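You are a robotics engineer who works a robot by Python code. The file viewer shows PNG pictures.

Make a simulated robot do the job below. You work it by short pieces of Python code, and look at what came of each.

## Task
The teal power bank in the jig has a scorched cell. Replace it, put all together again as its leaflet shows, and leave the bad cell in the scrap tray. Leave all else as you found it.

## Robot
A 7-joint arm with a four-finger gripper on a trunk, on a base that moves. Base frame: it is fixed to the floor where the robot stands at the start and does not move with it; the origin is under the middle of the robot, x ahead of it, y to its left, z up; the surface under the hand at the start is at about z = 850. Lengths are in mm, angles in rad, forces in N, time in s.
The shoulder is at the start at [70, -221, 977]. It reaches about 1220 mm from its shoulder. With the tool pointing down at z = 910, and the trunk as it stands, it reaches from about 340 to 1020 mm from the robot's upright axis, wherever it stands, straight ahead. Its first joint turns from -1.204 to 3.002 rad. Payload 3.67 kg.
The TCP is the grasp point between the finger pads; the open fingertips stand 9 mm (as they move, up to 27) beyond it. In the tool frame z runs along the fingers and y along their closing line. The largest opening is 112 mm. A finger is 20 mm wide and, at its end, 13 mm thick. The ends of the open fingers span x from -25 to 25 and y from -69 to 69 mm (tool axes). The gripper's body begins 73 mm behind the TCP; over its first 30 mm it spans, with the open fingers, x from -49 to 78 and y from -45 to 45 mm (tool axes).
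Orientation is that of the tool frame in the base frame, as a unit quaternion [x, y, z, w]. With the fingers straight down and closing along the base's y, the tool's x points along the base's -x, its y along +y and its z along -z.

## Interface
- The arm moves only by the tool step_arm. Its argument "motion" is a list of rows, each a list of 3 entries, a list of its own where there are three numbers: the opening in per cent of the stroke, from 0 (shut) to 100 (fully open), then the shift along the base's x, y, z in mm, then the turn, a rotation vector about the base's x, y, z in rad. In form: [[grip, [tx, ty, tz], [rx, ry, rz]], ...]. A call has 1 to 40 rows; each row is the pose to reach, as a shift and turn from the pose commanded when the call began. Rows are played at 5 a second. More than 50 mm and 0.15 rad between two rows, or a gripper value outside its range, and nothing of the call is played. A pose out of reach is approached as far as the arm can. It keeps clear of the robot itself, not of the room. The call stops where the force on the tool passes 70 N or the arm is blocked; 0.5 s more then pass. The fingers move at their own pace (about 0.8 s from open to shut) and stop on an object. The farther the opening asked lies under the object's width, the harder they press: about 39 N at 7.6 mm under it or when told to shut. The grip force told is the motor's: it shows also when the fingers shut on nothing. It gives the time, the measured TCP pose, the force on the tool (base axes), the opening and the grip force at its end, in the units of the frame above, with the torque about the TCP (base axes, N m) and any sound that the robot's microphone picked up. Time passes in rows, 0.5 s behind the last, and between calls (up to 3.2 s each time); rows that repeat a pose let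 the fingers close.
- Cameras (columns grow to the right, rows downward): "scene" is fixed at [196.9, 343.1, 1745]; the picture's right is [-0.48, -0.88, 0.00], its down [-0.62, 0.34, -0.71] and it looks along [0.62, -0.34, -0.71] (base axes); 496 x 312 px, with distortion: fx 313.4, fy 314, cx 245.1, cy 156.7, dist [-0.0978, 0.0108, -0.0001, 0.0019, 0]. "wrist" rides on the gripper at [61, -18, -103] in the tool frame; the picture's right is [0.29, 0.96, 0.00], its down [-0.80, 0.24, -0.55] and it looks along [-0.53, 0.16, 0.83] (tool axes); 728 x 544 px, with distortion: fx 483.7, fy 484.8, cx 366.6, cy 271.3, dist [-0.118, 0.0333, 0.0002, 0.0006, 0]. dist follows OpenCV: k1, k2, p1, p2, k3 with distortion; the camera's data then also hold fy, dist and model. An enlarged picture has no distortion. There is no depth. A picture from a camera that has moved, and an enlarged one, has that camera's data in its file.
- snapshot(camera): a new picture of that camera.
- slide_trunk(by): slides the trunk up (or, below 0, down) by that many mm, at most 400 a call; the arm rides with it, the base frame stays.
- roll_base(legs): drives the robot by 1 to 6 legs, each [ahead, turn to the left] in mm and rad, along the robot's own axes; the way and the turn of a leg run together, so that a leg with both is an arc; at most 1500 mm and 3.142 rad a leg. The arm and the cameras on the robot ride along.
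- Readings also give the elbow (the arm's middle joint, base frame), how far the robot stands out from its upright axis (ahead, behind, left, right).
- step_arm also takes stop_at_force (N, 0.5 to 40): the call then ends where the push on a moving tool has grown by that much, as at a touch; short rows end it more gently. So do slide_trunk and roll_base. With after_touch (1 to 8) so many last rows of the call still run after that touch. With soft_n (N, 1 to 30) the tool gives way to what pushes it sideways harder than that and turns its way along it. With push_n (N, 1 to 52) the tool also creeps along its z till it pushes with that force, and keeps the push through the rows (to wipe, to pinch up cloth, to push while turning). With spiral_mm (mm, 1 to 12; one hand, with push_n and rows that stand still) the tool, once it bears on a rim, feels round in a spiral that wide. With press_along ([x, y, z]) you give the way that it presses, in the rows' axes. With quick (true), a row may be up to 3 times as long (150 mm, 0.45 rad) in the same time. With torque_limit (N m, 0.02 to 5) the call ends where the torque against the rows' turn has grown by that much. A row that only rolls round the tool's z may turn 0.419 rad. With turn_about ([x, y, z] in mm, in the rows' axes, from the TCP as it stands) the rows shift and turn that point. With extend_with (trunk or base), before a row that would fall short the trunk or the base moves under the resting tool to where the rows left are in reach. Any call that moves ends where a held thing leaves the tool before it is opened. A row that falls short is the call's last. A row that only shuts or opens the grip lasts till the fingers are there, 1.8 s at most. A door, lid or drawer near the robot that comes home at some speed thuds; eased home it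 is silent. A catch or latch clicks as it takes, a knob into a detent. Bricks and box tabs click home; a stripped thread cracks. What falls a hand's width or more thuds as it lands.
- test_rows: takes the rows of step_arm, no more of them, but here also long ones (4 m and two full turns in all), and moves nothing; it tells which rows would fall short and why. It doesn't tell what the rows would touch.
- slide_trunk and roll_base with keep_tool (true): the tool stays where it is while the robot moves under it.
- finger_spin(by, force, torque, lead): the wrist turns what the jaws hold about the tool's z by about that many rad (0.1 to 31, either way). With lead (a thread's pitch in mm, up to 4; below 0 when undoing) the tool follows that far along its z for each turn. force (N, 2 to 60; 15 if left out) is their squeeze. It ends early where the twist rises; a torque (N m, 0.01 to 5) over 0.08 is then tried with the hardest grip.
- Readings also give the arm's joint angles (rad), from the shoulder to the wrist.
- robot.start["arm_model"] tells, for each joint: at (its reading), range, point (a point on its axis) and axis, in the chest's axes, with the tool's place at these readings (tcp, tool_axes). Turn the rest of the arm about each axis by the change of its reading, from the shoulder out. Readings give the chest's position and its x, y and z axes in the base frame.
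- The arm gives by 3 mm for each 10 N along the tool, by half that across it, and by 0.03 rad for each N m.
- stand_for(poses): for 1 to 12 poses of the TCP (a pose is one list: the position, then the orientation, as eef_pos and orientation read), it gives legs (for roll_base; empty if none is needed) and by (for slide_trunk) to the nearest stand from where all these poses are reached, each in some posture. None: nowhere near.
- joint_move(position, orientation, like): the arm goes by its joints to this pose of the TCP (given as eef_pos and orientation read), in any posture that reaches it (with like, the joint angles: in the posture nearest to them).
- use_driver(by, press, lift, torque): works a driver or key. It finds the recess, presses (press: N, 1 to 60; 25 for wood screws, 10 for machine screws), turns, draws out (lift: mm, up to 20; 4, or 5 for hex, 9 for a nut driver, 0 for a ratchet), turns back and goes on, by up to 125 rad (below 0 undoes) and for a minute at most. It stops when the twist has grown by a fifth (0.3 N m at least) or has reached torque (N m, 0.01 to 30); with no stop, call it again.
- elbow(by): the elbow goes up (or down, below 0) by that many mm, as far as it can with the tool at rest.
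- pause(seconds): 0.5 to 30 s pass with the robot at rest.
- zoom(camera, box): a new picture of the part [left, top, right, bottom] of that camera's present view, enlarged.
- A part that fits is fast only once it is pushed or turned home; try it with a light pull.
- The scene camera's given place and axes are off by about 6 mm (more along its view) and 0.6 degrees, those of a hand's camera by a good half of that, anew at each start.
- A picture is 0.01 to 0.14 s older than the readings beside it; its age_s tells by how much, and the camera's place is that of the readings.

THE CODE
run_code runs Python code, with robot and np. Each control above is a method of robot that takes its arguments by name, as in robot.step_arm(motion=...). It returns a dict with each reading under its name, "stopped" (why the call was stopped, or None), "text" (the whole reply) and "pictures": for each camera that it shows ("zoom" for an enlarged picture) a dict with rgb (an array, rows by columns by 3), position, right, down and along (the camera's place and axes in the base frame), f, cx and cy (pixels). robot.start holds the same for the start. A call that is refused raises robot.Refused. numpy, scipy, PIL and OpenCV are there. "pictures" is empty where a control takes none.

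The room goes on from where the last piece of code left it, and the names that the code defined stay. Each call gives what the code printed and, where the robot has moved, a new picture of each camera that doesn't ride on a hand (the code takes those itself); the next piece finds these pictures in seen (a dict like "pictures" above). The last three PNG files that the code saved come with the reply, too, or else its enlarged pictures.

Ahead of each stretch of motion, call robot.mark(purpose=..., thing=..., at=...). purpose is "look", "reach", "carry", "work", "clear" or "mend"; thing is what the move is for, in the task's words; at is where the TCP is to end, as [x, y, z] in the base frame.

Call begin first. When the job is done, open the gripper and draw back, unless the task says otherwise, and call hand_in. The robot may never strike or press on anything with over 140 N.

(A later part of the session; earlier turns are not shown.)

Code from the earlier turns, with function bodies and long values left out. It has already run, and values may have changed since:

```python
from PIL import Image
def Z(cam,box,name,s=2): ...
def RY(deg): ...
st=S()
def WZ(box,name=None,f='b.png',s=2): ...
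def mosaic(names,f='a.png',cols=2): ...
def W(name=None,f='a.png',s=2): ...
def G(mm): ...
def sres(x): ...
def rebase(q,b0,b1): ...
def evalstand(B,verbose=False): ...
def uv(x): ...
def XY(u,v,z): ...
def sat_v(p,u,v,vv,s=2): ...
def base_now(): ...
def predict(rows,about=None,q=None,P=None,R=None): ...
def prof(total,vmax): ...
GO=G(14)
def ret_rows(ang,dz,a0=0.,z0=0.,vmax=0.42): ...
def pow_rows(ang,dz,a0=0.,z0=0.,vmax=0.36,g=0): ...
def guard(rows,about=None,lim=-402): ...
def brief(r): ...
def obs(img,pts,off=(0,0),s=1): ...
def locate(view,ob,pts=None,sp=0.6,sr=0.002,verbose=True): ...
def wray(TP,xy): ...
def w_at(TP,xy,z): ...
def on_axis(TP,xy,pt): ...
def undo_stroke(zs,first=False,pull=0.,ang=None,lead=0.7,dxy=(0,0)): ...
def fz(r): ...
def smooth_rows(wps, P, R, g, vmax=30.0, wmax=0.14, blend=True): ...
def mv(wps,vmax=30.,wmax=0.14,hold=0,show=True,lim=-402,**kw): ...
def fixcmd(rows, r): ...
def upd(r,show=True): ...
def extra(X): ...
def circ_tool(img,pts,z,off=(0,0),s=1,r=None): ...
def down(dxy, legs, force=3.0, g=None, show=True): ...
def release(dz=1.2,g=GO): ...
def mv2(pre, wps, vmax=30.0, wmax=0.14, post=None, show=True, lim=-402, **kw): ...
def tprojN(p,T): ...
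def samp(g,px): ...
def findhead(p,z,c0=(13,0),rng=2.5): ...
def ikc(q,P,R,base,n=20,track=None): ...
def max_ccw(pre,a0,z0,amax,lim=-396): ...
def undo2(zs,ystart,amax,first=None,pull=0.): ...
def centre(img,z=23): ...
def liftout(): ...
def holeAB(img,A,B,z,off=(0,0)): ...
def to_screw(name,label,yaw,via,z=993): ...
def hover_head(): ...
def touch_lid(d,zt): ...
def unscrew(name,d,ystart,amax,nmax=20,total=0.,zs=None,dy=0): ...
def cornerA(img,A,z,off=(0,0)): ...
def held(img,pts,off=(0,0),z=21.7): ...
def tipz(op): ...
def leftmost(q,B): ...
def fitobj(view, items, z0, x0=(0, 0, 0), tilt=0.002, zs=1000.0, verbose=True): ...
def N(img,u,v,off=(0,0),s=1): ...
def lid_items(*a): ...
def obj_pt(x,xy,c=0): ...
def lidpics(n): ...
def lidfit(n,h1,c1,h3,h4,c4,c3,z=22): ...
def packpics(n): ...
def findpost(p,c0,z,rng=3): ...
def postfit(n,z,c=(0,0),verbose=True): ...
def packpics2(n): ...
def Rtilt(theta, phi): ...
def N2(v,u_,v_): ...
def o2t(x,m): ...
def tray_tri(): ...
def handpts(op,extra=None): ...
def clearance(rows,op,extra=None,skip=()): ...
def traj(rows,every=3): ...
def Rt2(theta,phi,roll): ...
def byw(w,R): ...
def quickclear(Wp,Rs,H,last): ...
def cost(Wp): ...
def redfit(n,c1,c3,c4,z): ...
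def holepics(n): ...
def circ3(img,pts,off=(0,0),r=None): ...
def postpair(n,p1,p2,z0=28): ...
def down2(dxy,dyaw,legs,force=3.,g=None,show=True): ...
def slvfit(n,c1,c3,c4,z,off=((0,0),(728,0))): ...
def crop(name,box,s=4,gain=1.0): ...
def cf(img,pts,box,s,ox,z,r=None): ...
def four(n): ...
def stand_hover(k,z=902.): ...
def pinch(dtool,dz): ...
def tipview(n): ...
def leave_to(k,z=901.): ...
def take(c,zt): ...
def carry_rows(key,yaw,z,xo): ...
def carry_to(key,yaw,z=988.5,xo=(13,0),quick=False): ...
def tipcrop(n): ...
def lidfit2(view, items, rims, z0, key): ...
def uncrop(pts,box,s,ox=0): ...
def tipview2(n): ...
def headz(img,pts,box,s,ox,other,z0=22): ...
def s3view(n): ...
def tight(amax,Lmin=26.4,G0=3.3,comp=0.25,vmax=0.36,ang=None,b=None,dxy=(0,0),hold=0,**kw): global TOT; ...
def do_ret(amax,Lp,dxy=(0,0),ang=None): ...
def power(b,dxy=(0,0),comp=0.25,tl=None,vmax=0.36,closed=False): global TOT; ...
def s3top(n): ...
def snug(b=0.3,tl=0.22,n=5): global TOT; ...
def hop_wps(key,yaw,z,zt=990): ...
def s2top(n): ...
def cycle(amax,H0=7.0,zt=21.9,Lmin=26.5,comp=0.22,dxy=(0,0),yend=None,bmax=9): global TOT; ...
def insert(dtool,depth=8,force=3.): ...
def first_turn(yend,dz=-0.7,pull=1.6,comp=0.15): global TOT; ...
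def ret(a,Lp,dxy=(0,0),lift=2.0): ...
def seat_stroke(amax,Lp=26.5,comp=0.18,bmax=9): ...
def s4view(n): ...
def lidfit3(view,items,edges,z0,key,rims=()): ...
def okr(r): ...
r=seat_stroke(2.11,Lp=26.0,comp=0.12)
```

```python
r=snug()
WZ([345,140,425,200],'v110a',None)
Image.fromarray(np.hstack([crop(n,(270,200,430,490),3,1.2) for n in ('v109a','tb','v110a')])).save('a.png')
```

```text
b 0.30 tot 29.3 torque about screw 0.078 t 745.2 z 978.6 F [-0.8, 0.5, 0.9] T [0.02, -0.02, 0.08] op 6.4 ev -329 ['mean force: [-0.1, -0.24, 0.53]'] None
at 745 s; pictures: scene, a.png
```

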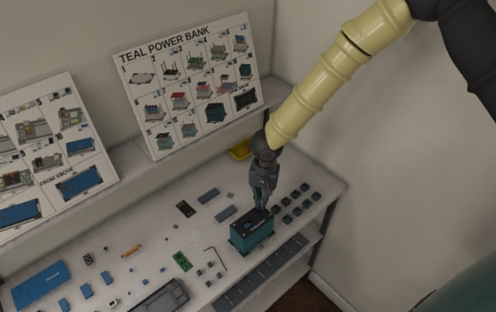

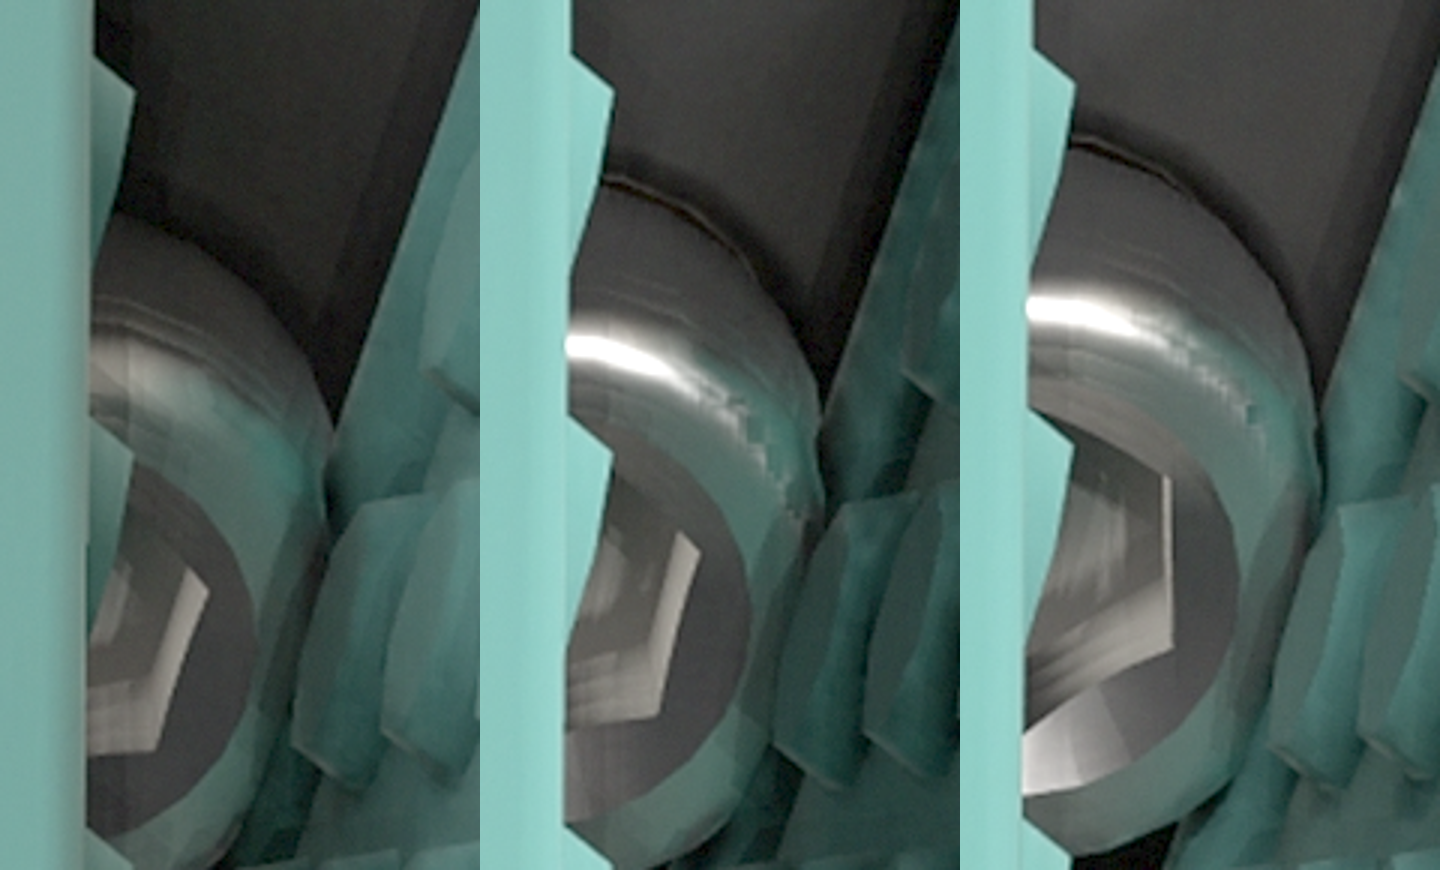

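```python
p0=st.CP.copy(); t=XY(600,-70,1110)
robot.mark(purpose='clear',thing='power bank',at=t.tolist())
pre=[[0,[0,0,0.5],[0,0,0]],[GO,[0,0,2],[0,0,0]]]
r=mv2(pre,[(p0+[0,0,18],None,G(18)),(p0+0.45*(t-p0)+[0,0,10],RY(-60),G(75)),(t,RY(-77.25),100)],vmax=28)
W('v111','a.png'); Z('scene',[150,125,360,285],'b.png')
```

```text
t 747.5 P [ 602.    64.  1109.4] yaw -77.41 F [0.0, 0.2, 1.1] T [0.02, 0.01, 0.03] op 112.0 gf 0.0 stop: None []
  ev -244 wrist u max 663
at 747 s; pictures: scene, a.png, b.png
```

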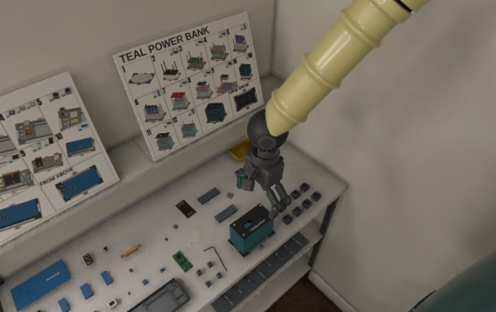

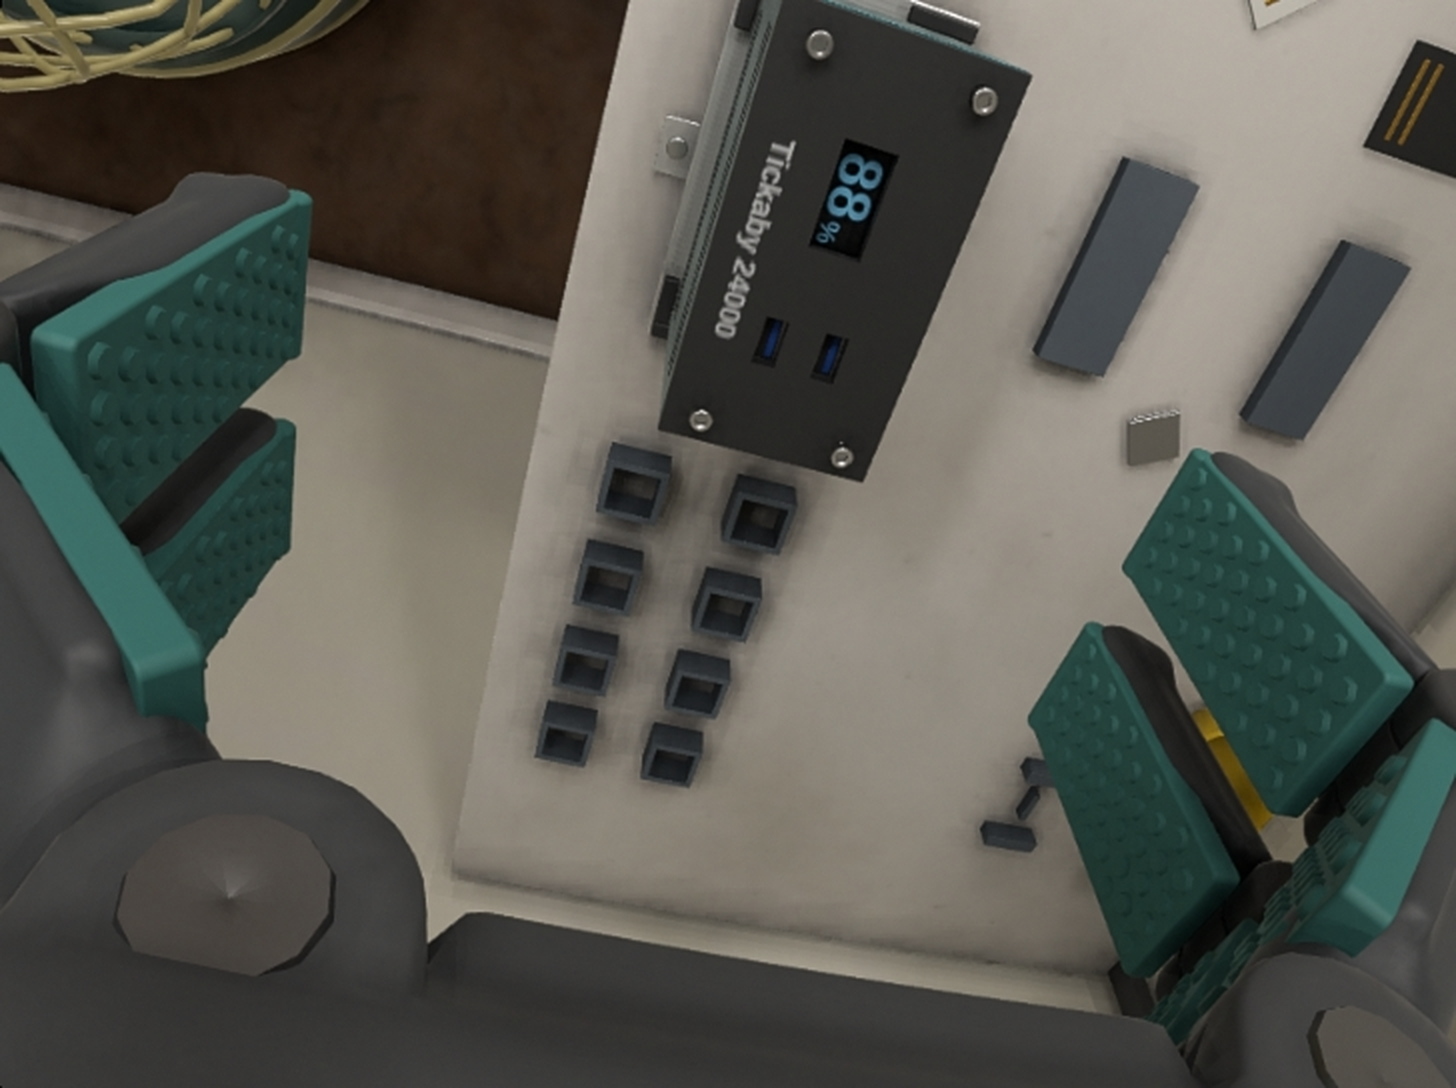

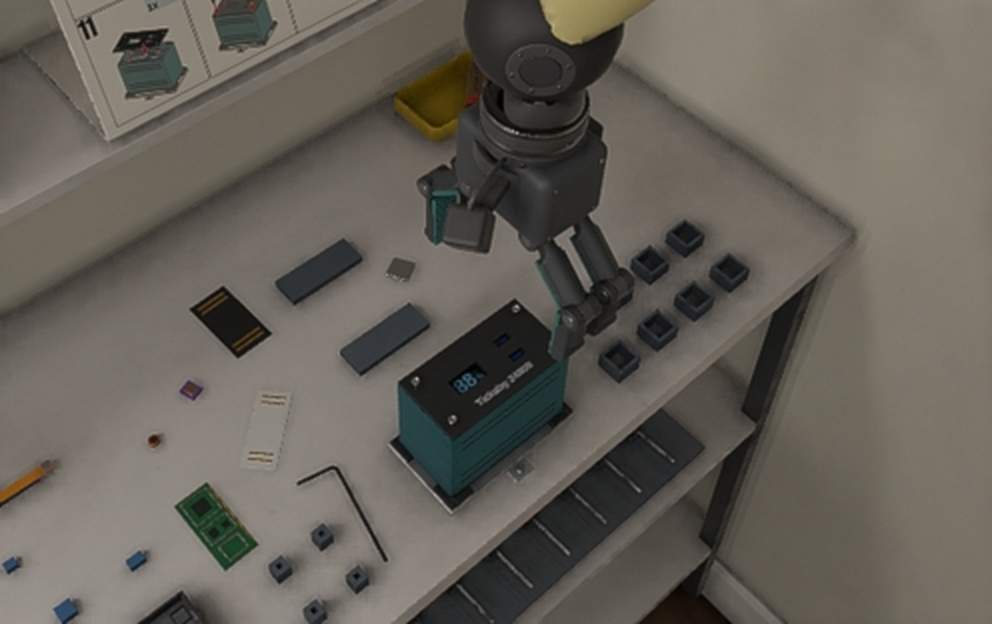

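```python
a=np.asarray(robot.start['pictures']['scene']['rgb']).astype('uint8'); b=np.asarray(robot.snapshot(camera='scene')['pictures']['scene']['rgb']).astype('uint8')
im=np.vstack([a[100:,:380],b[100:,:380]]); Image.fromarray(im).resize((380*3,im.shape[0]*3),Image.BICUBIC).save('a.png')
WZ([300,0,560,250],'v111a',None); z1=robot.zoom(camera='scene',box=[215,128,285,172])['pictures']['zoom']; z2=robot.zoom(camera='scene',box=[205,195,300,262])['pictures']['zoom']
WZ([380,0,530,110],'v111b',None)
mosaic(['v111a','v111b',z1,z2],'b.png')
```

```text
at 747 s; pictures: a.png, b.png
```

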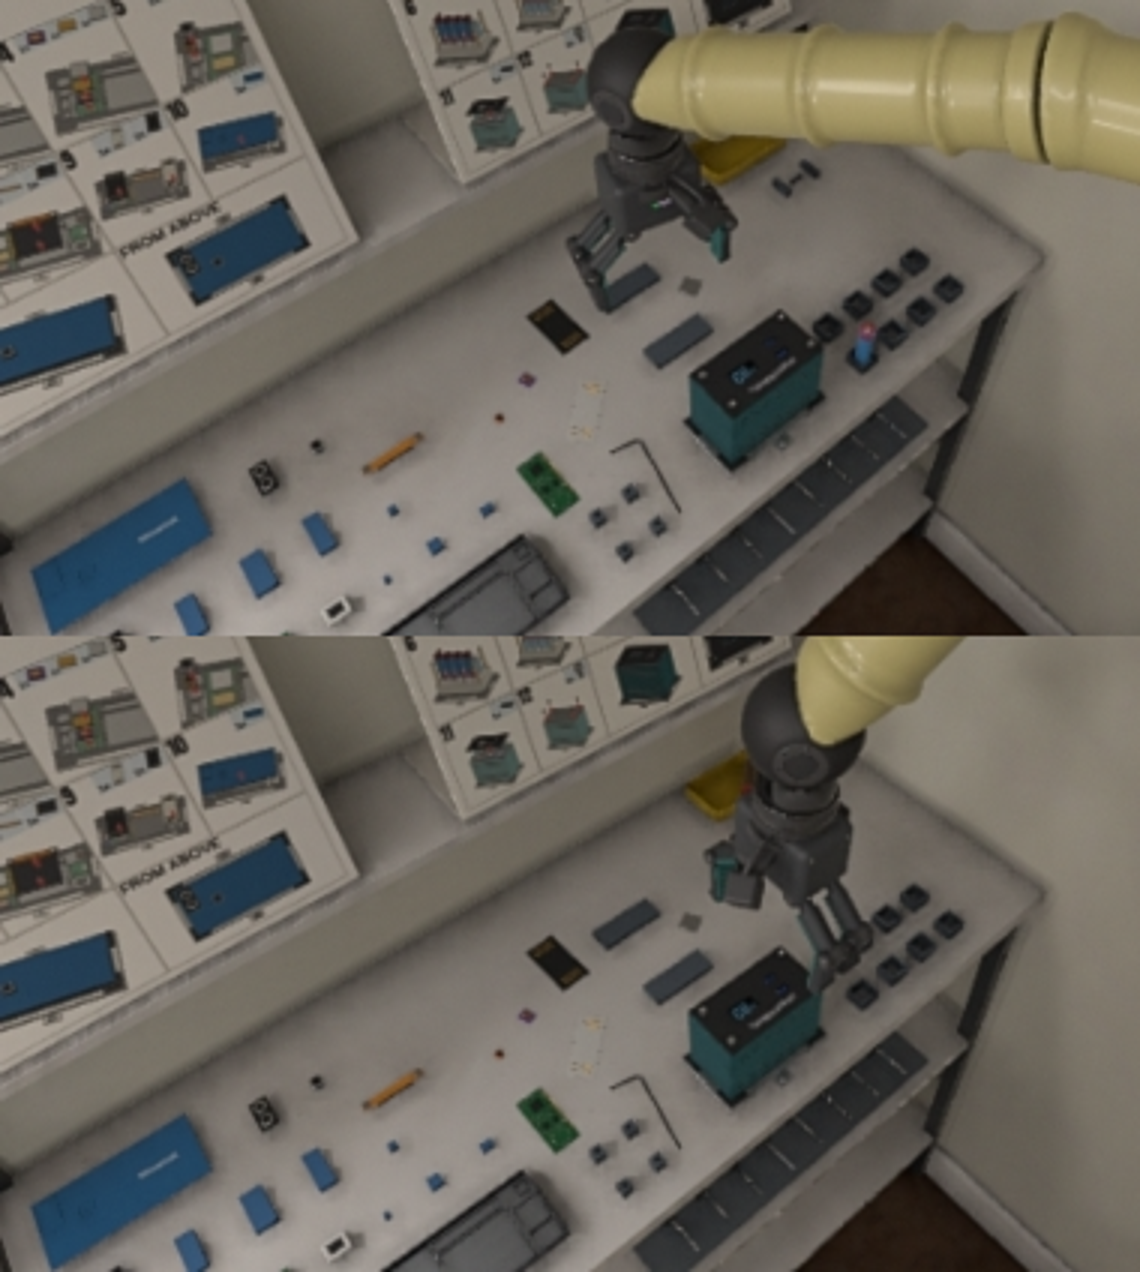

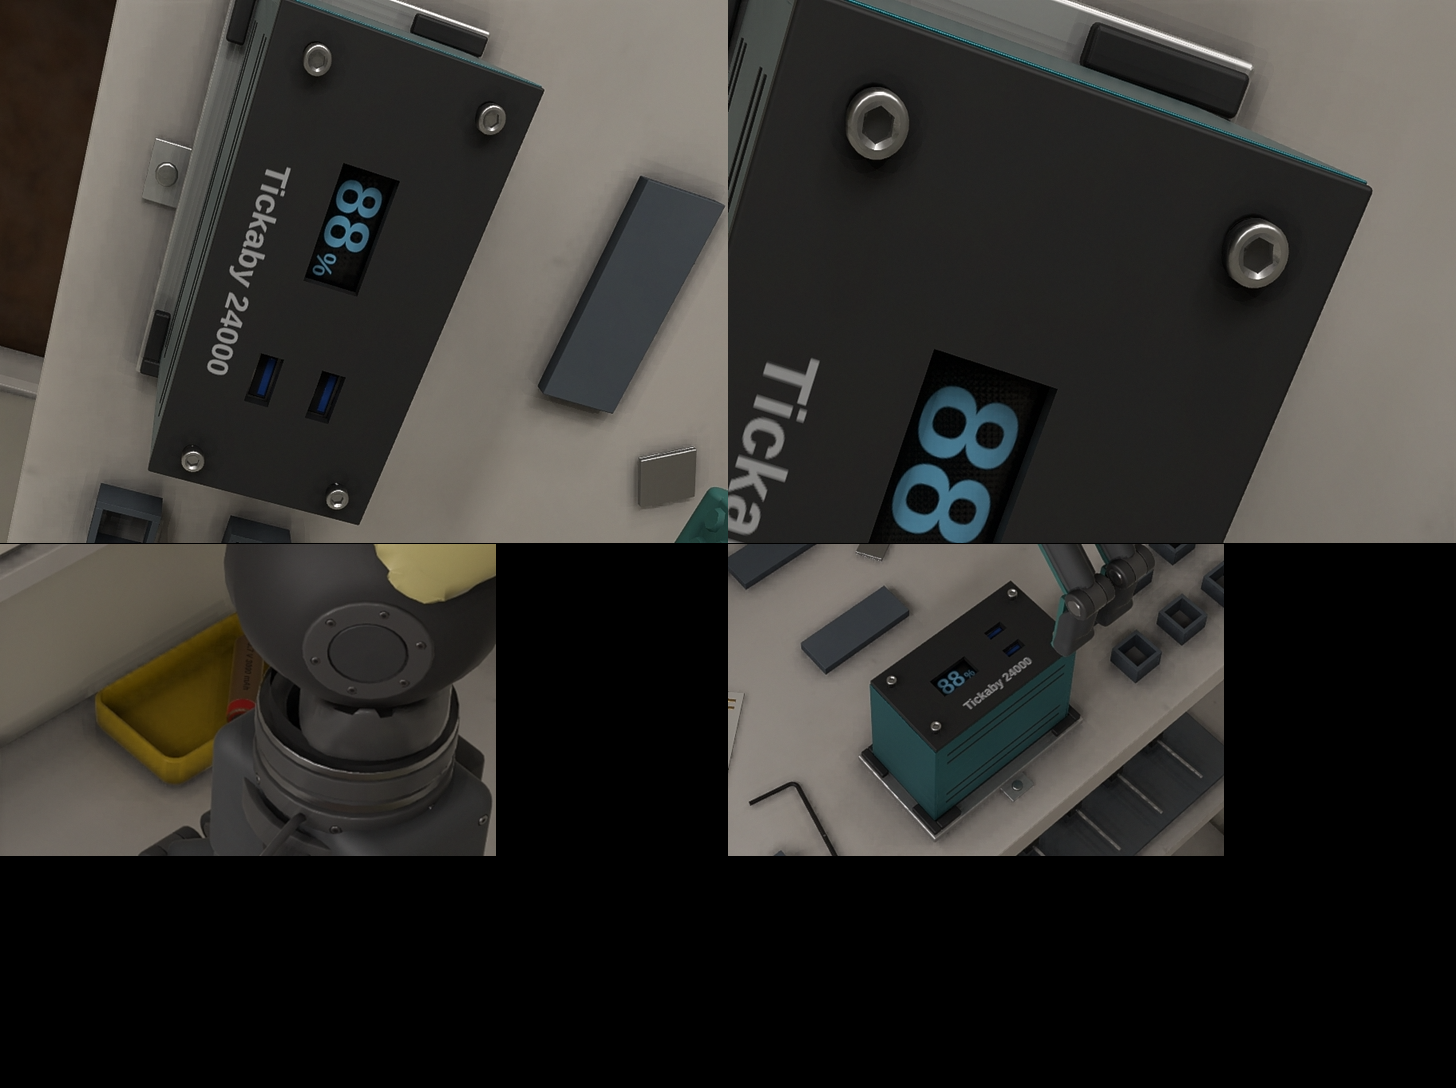

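Request:
hand_in()

```text
Handed in.
```

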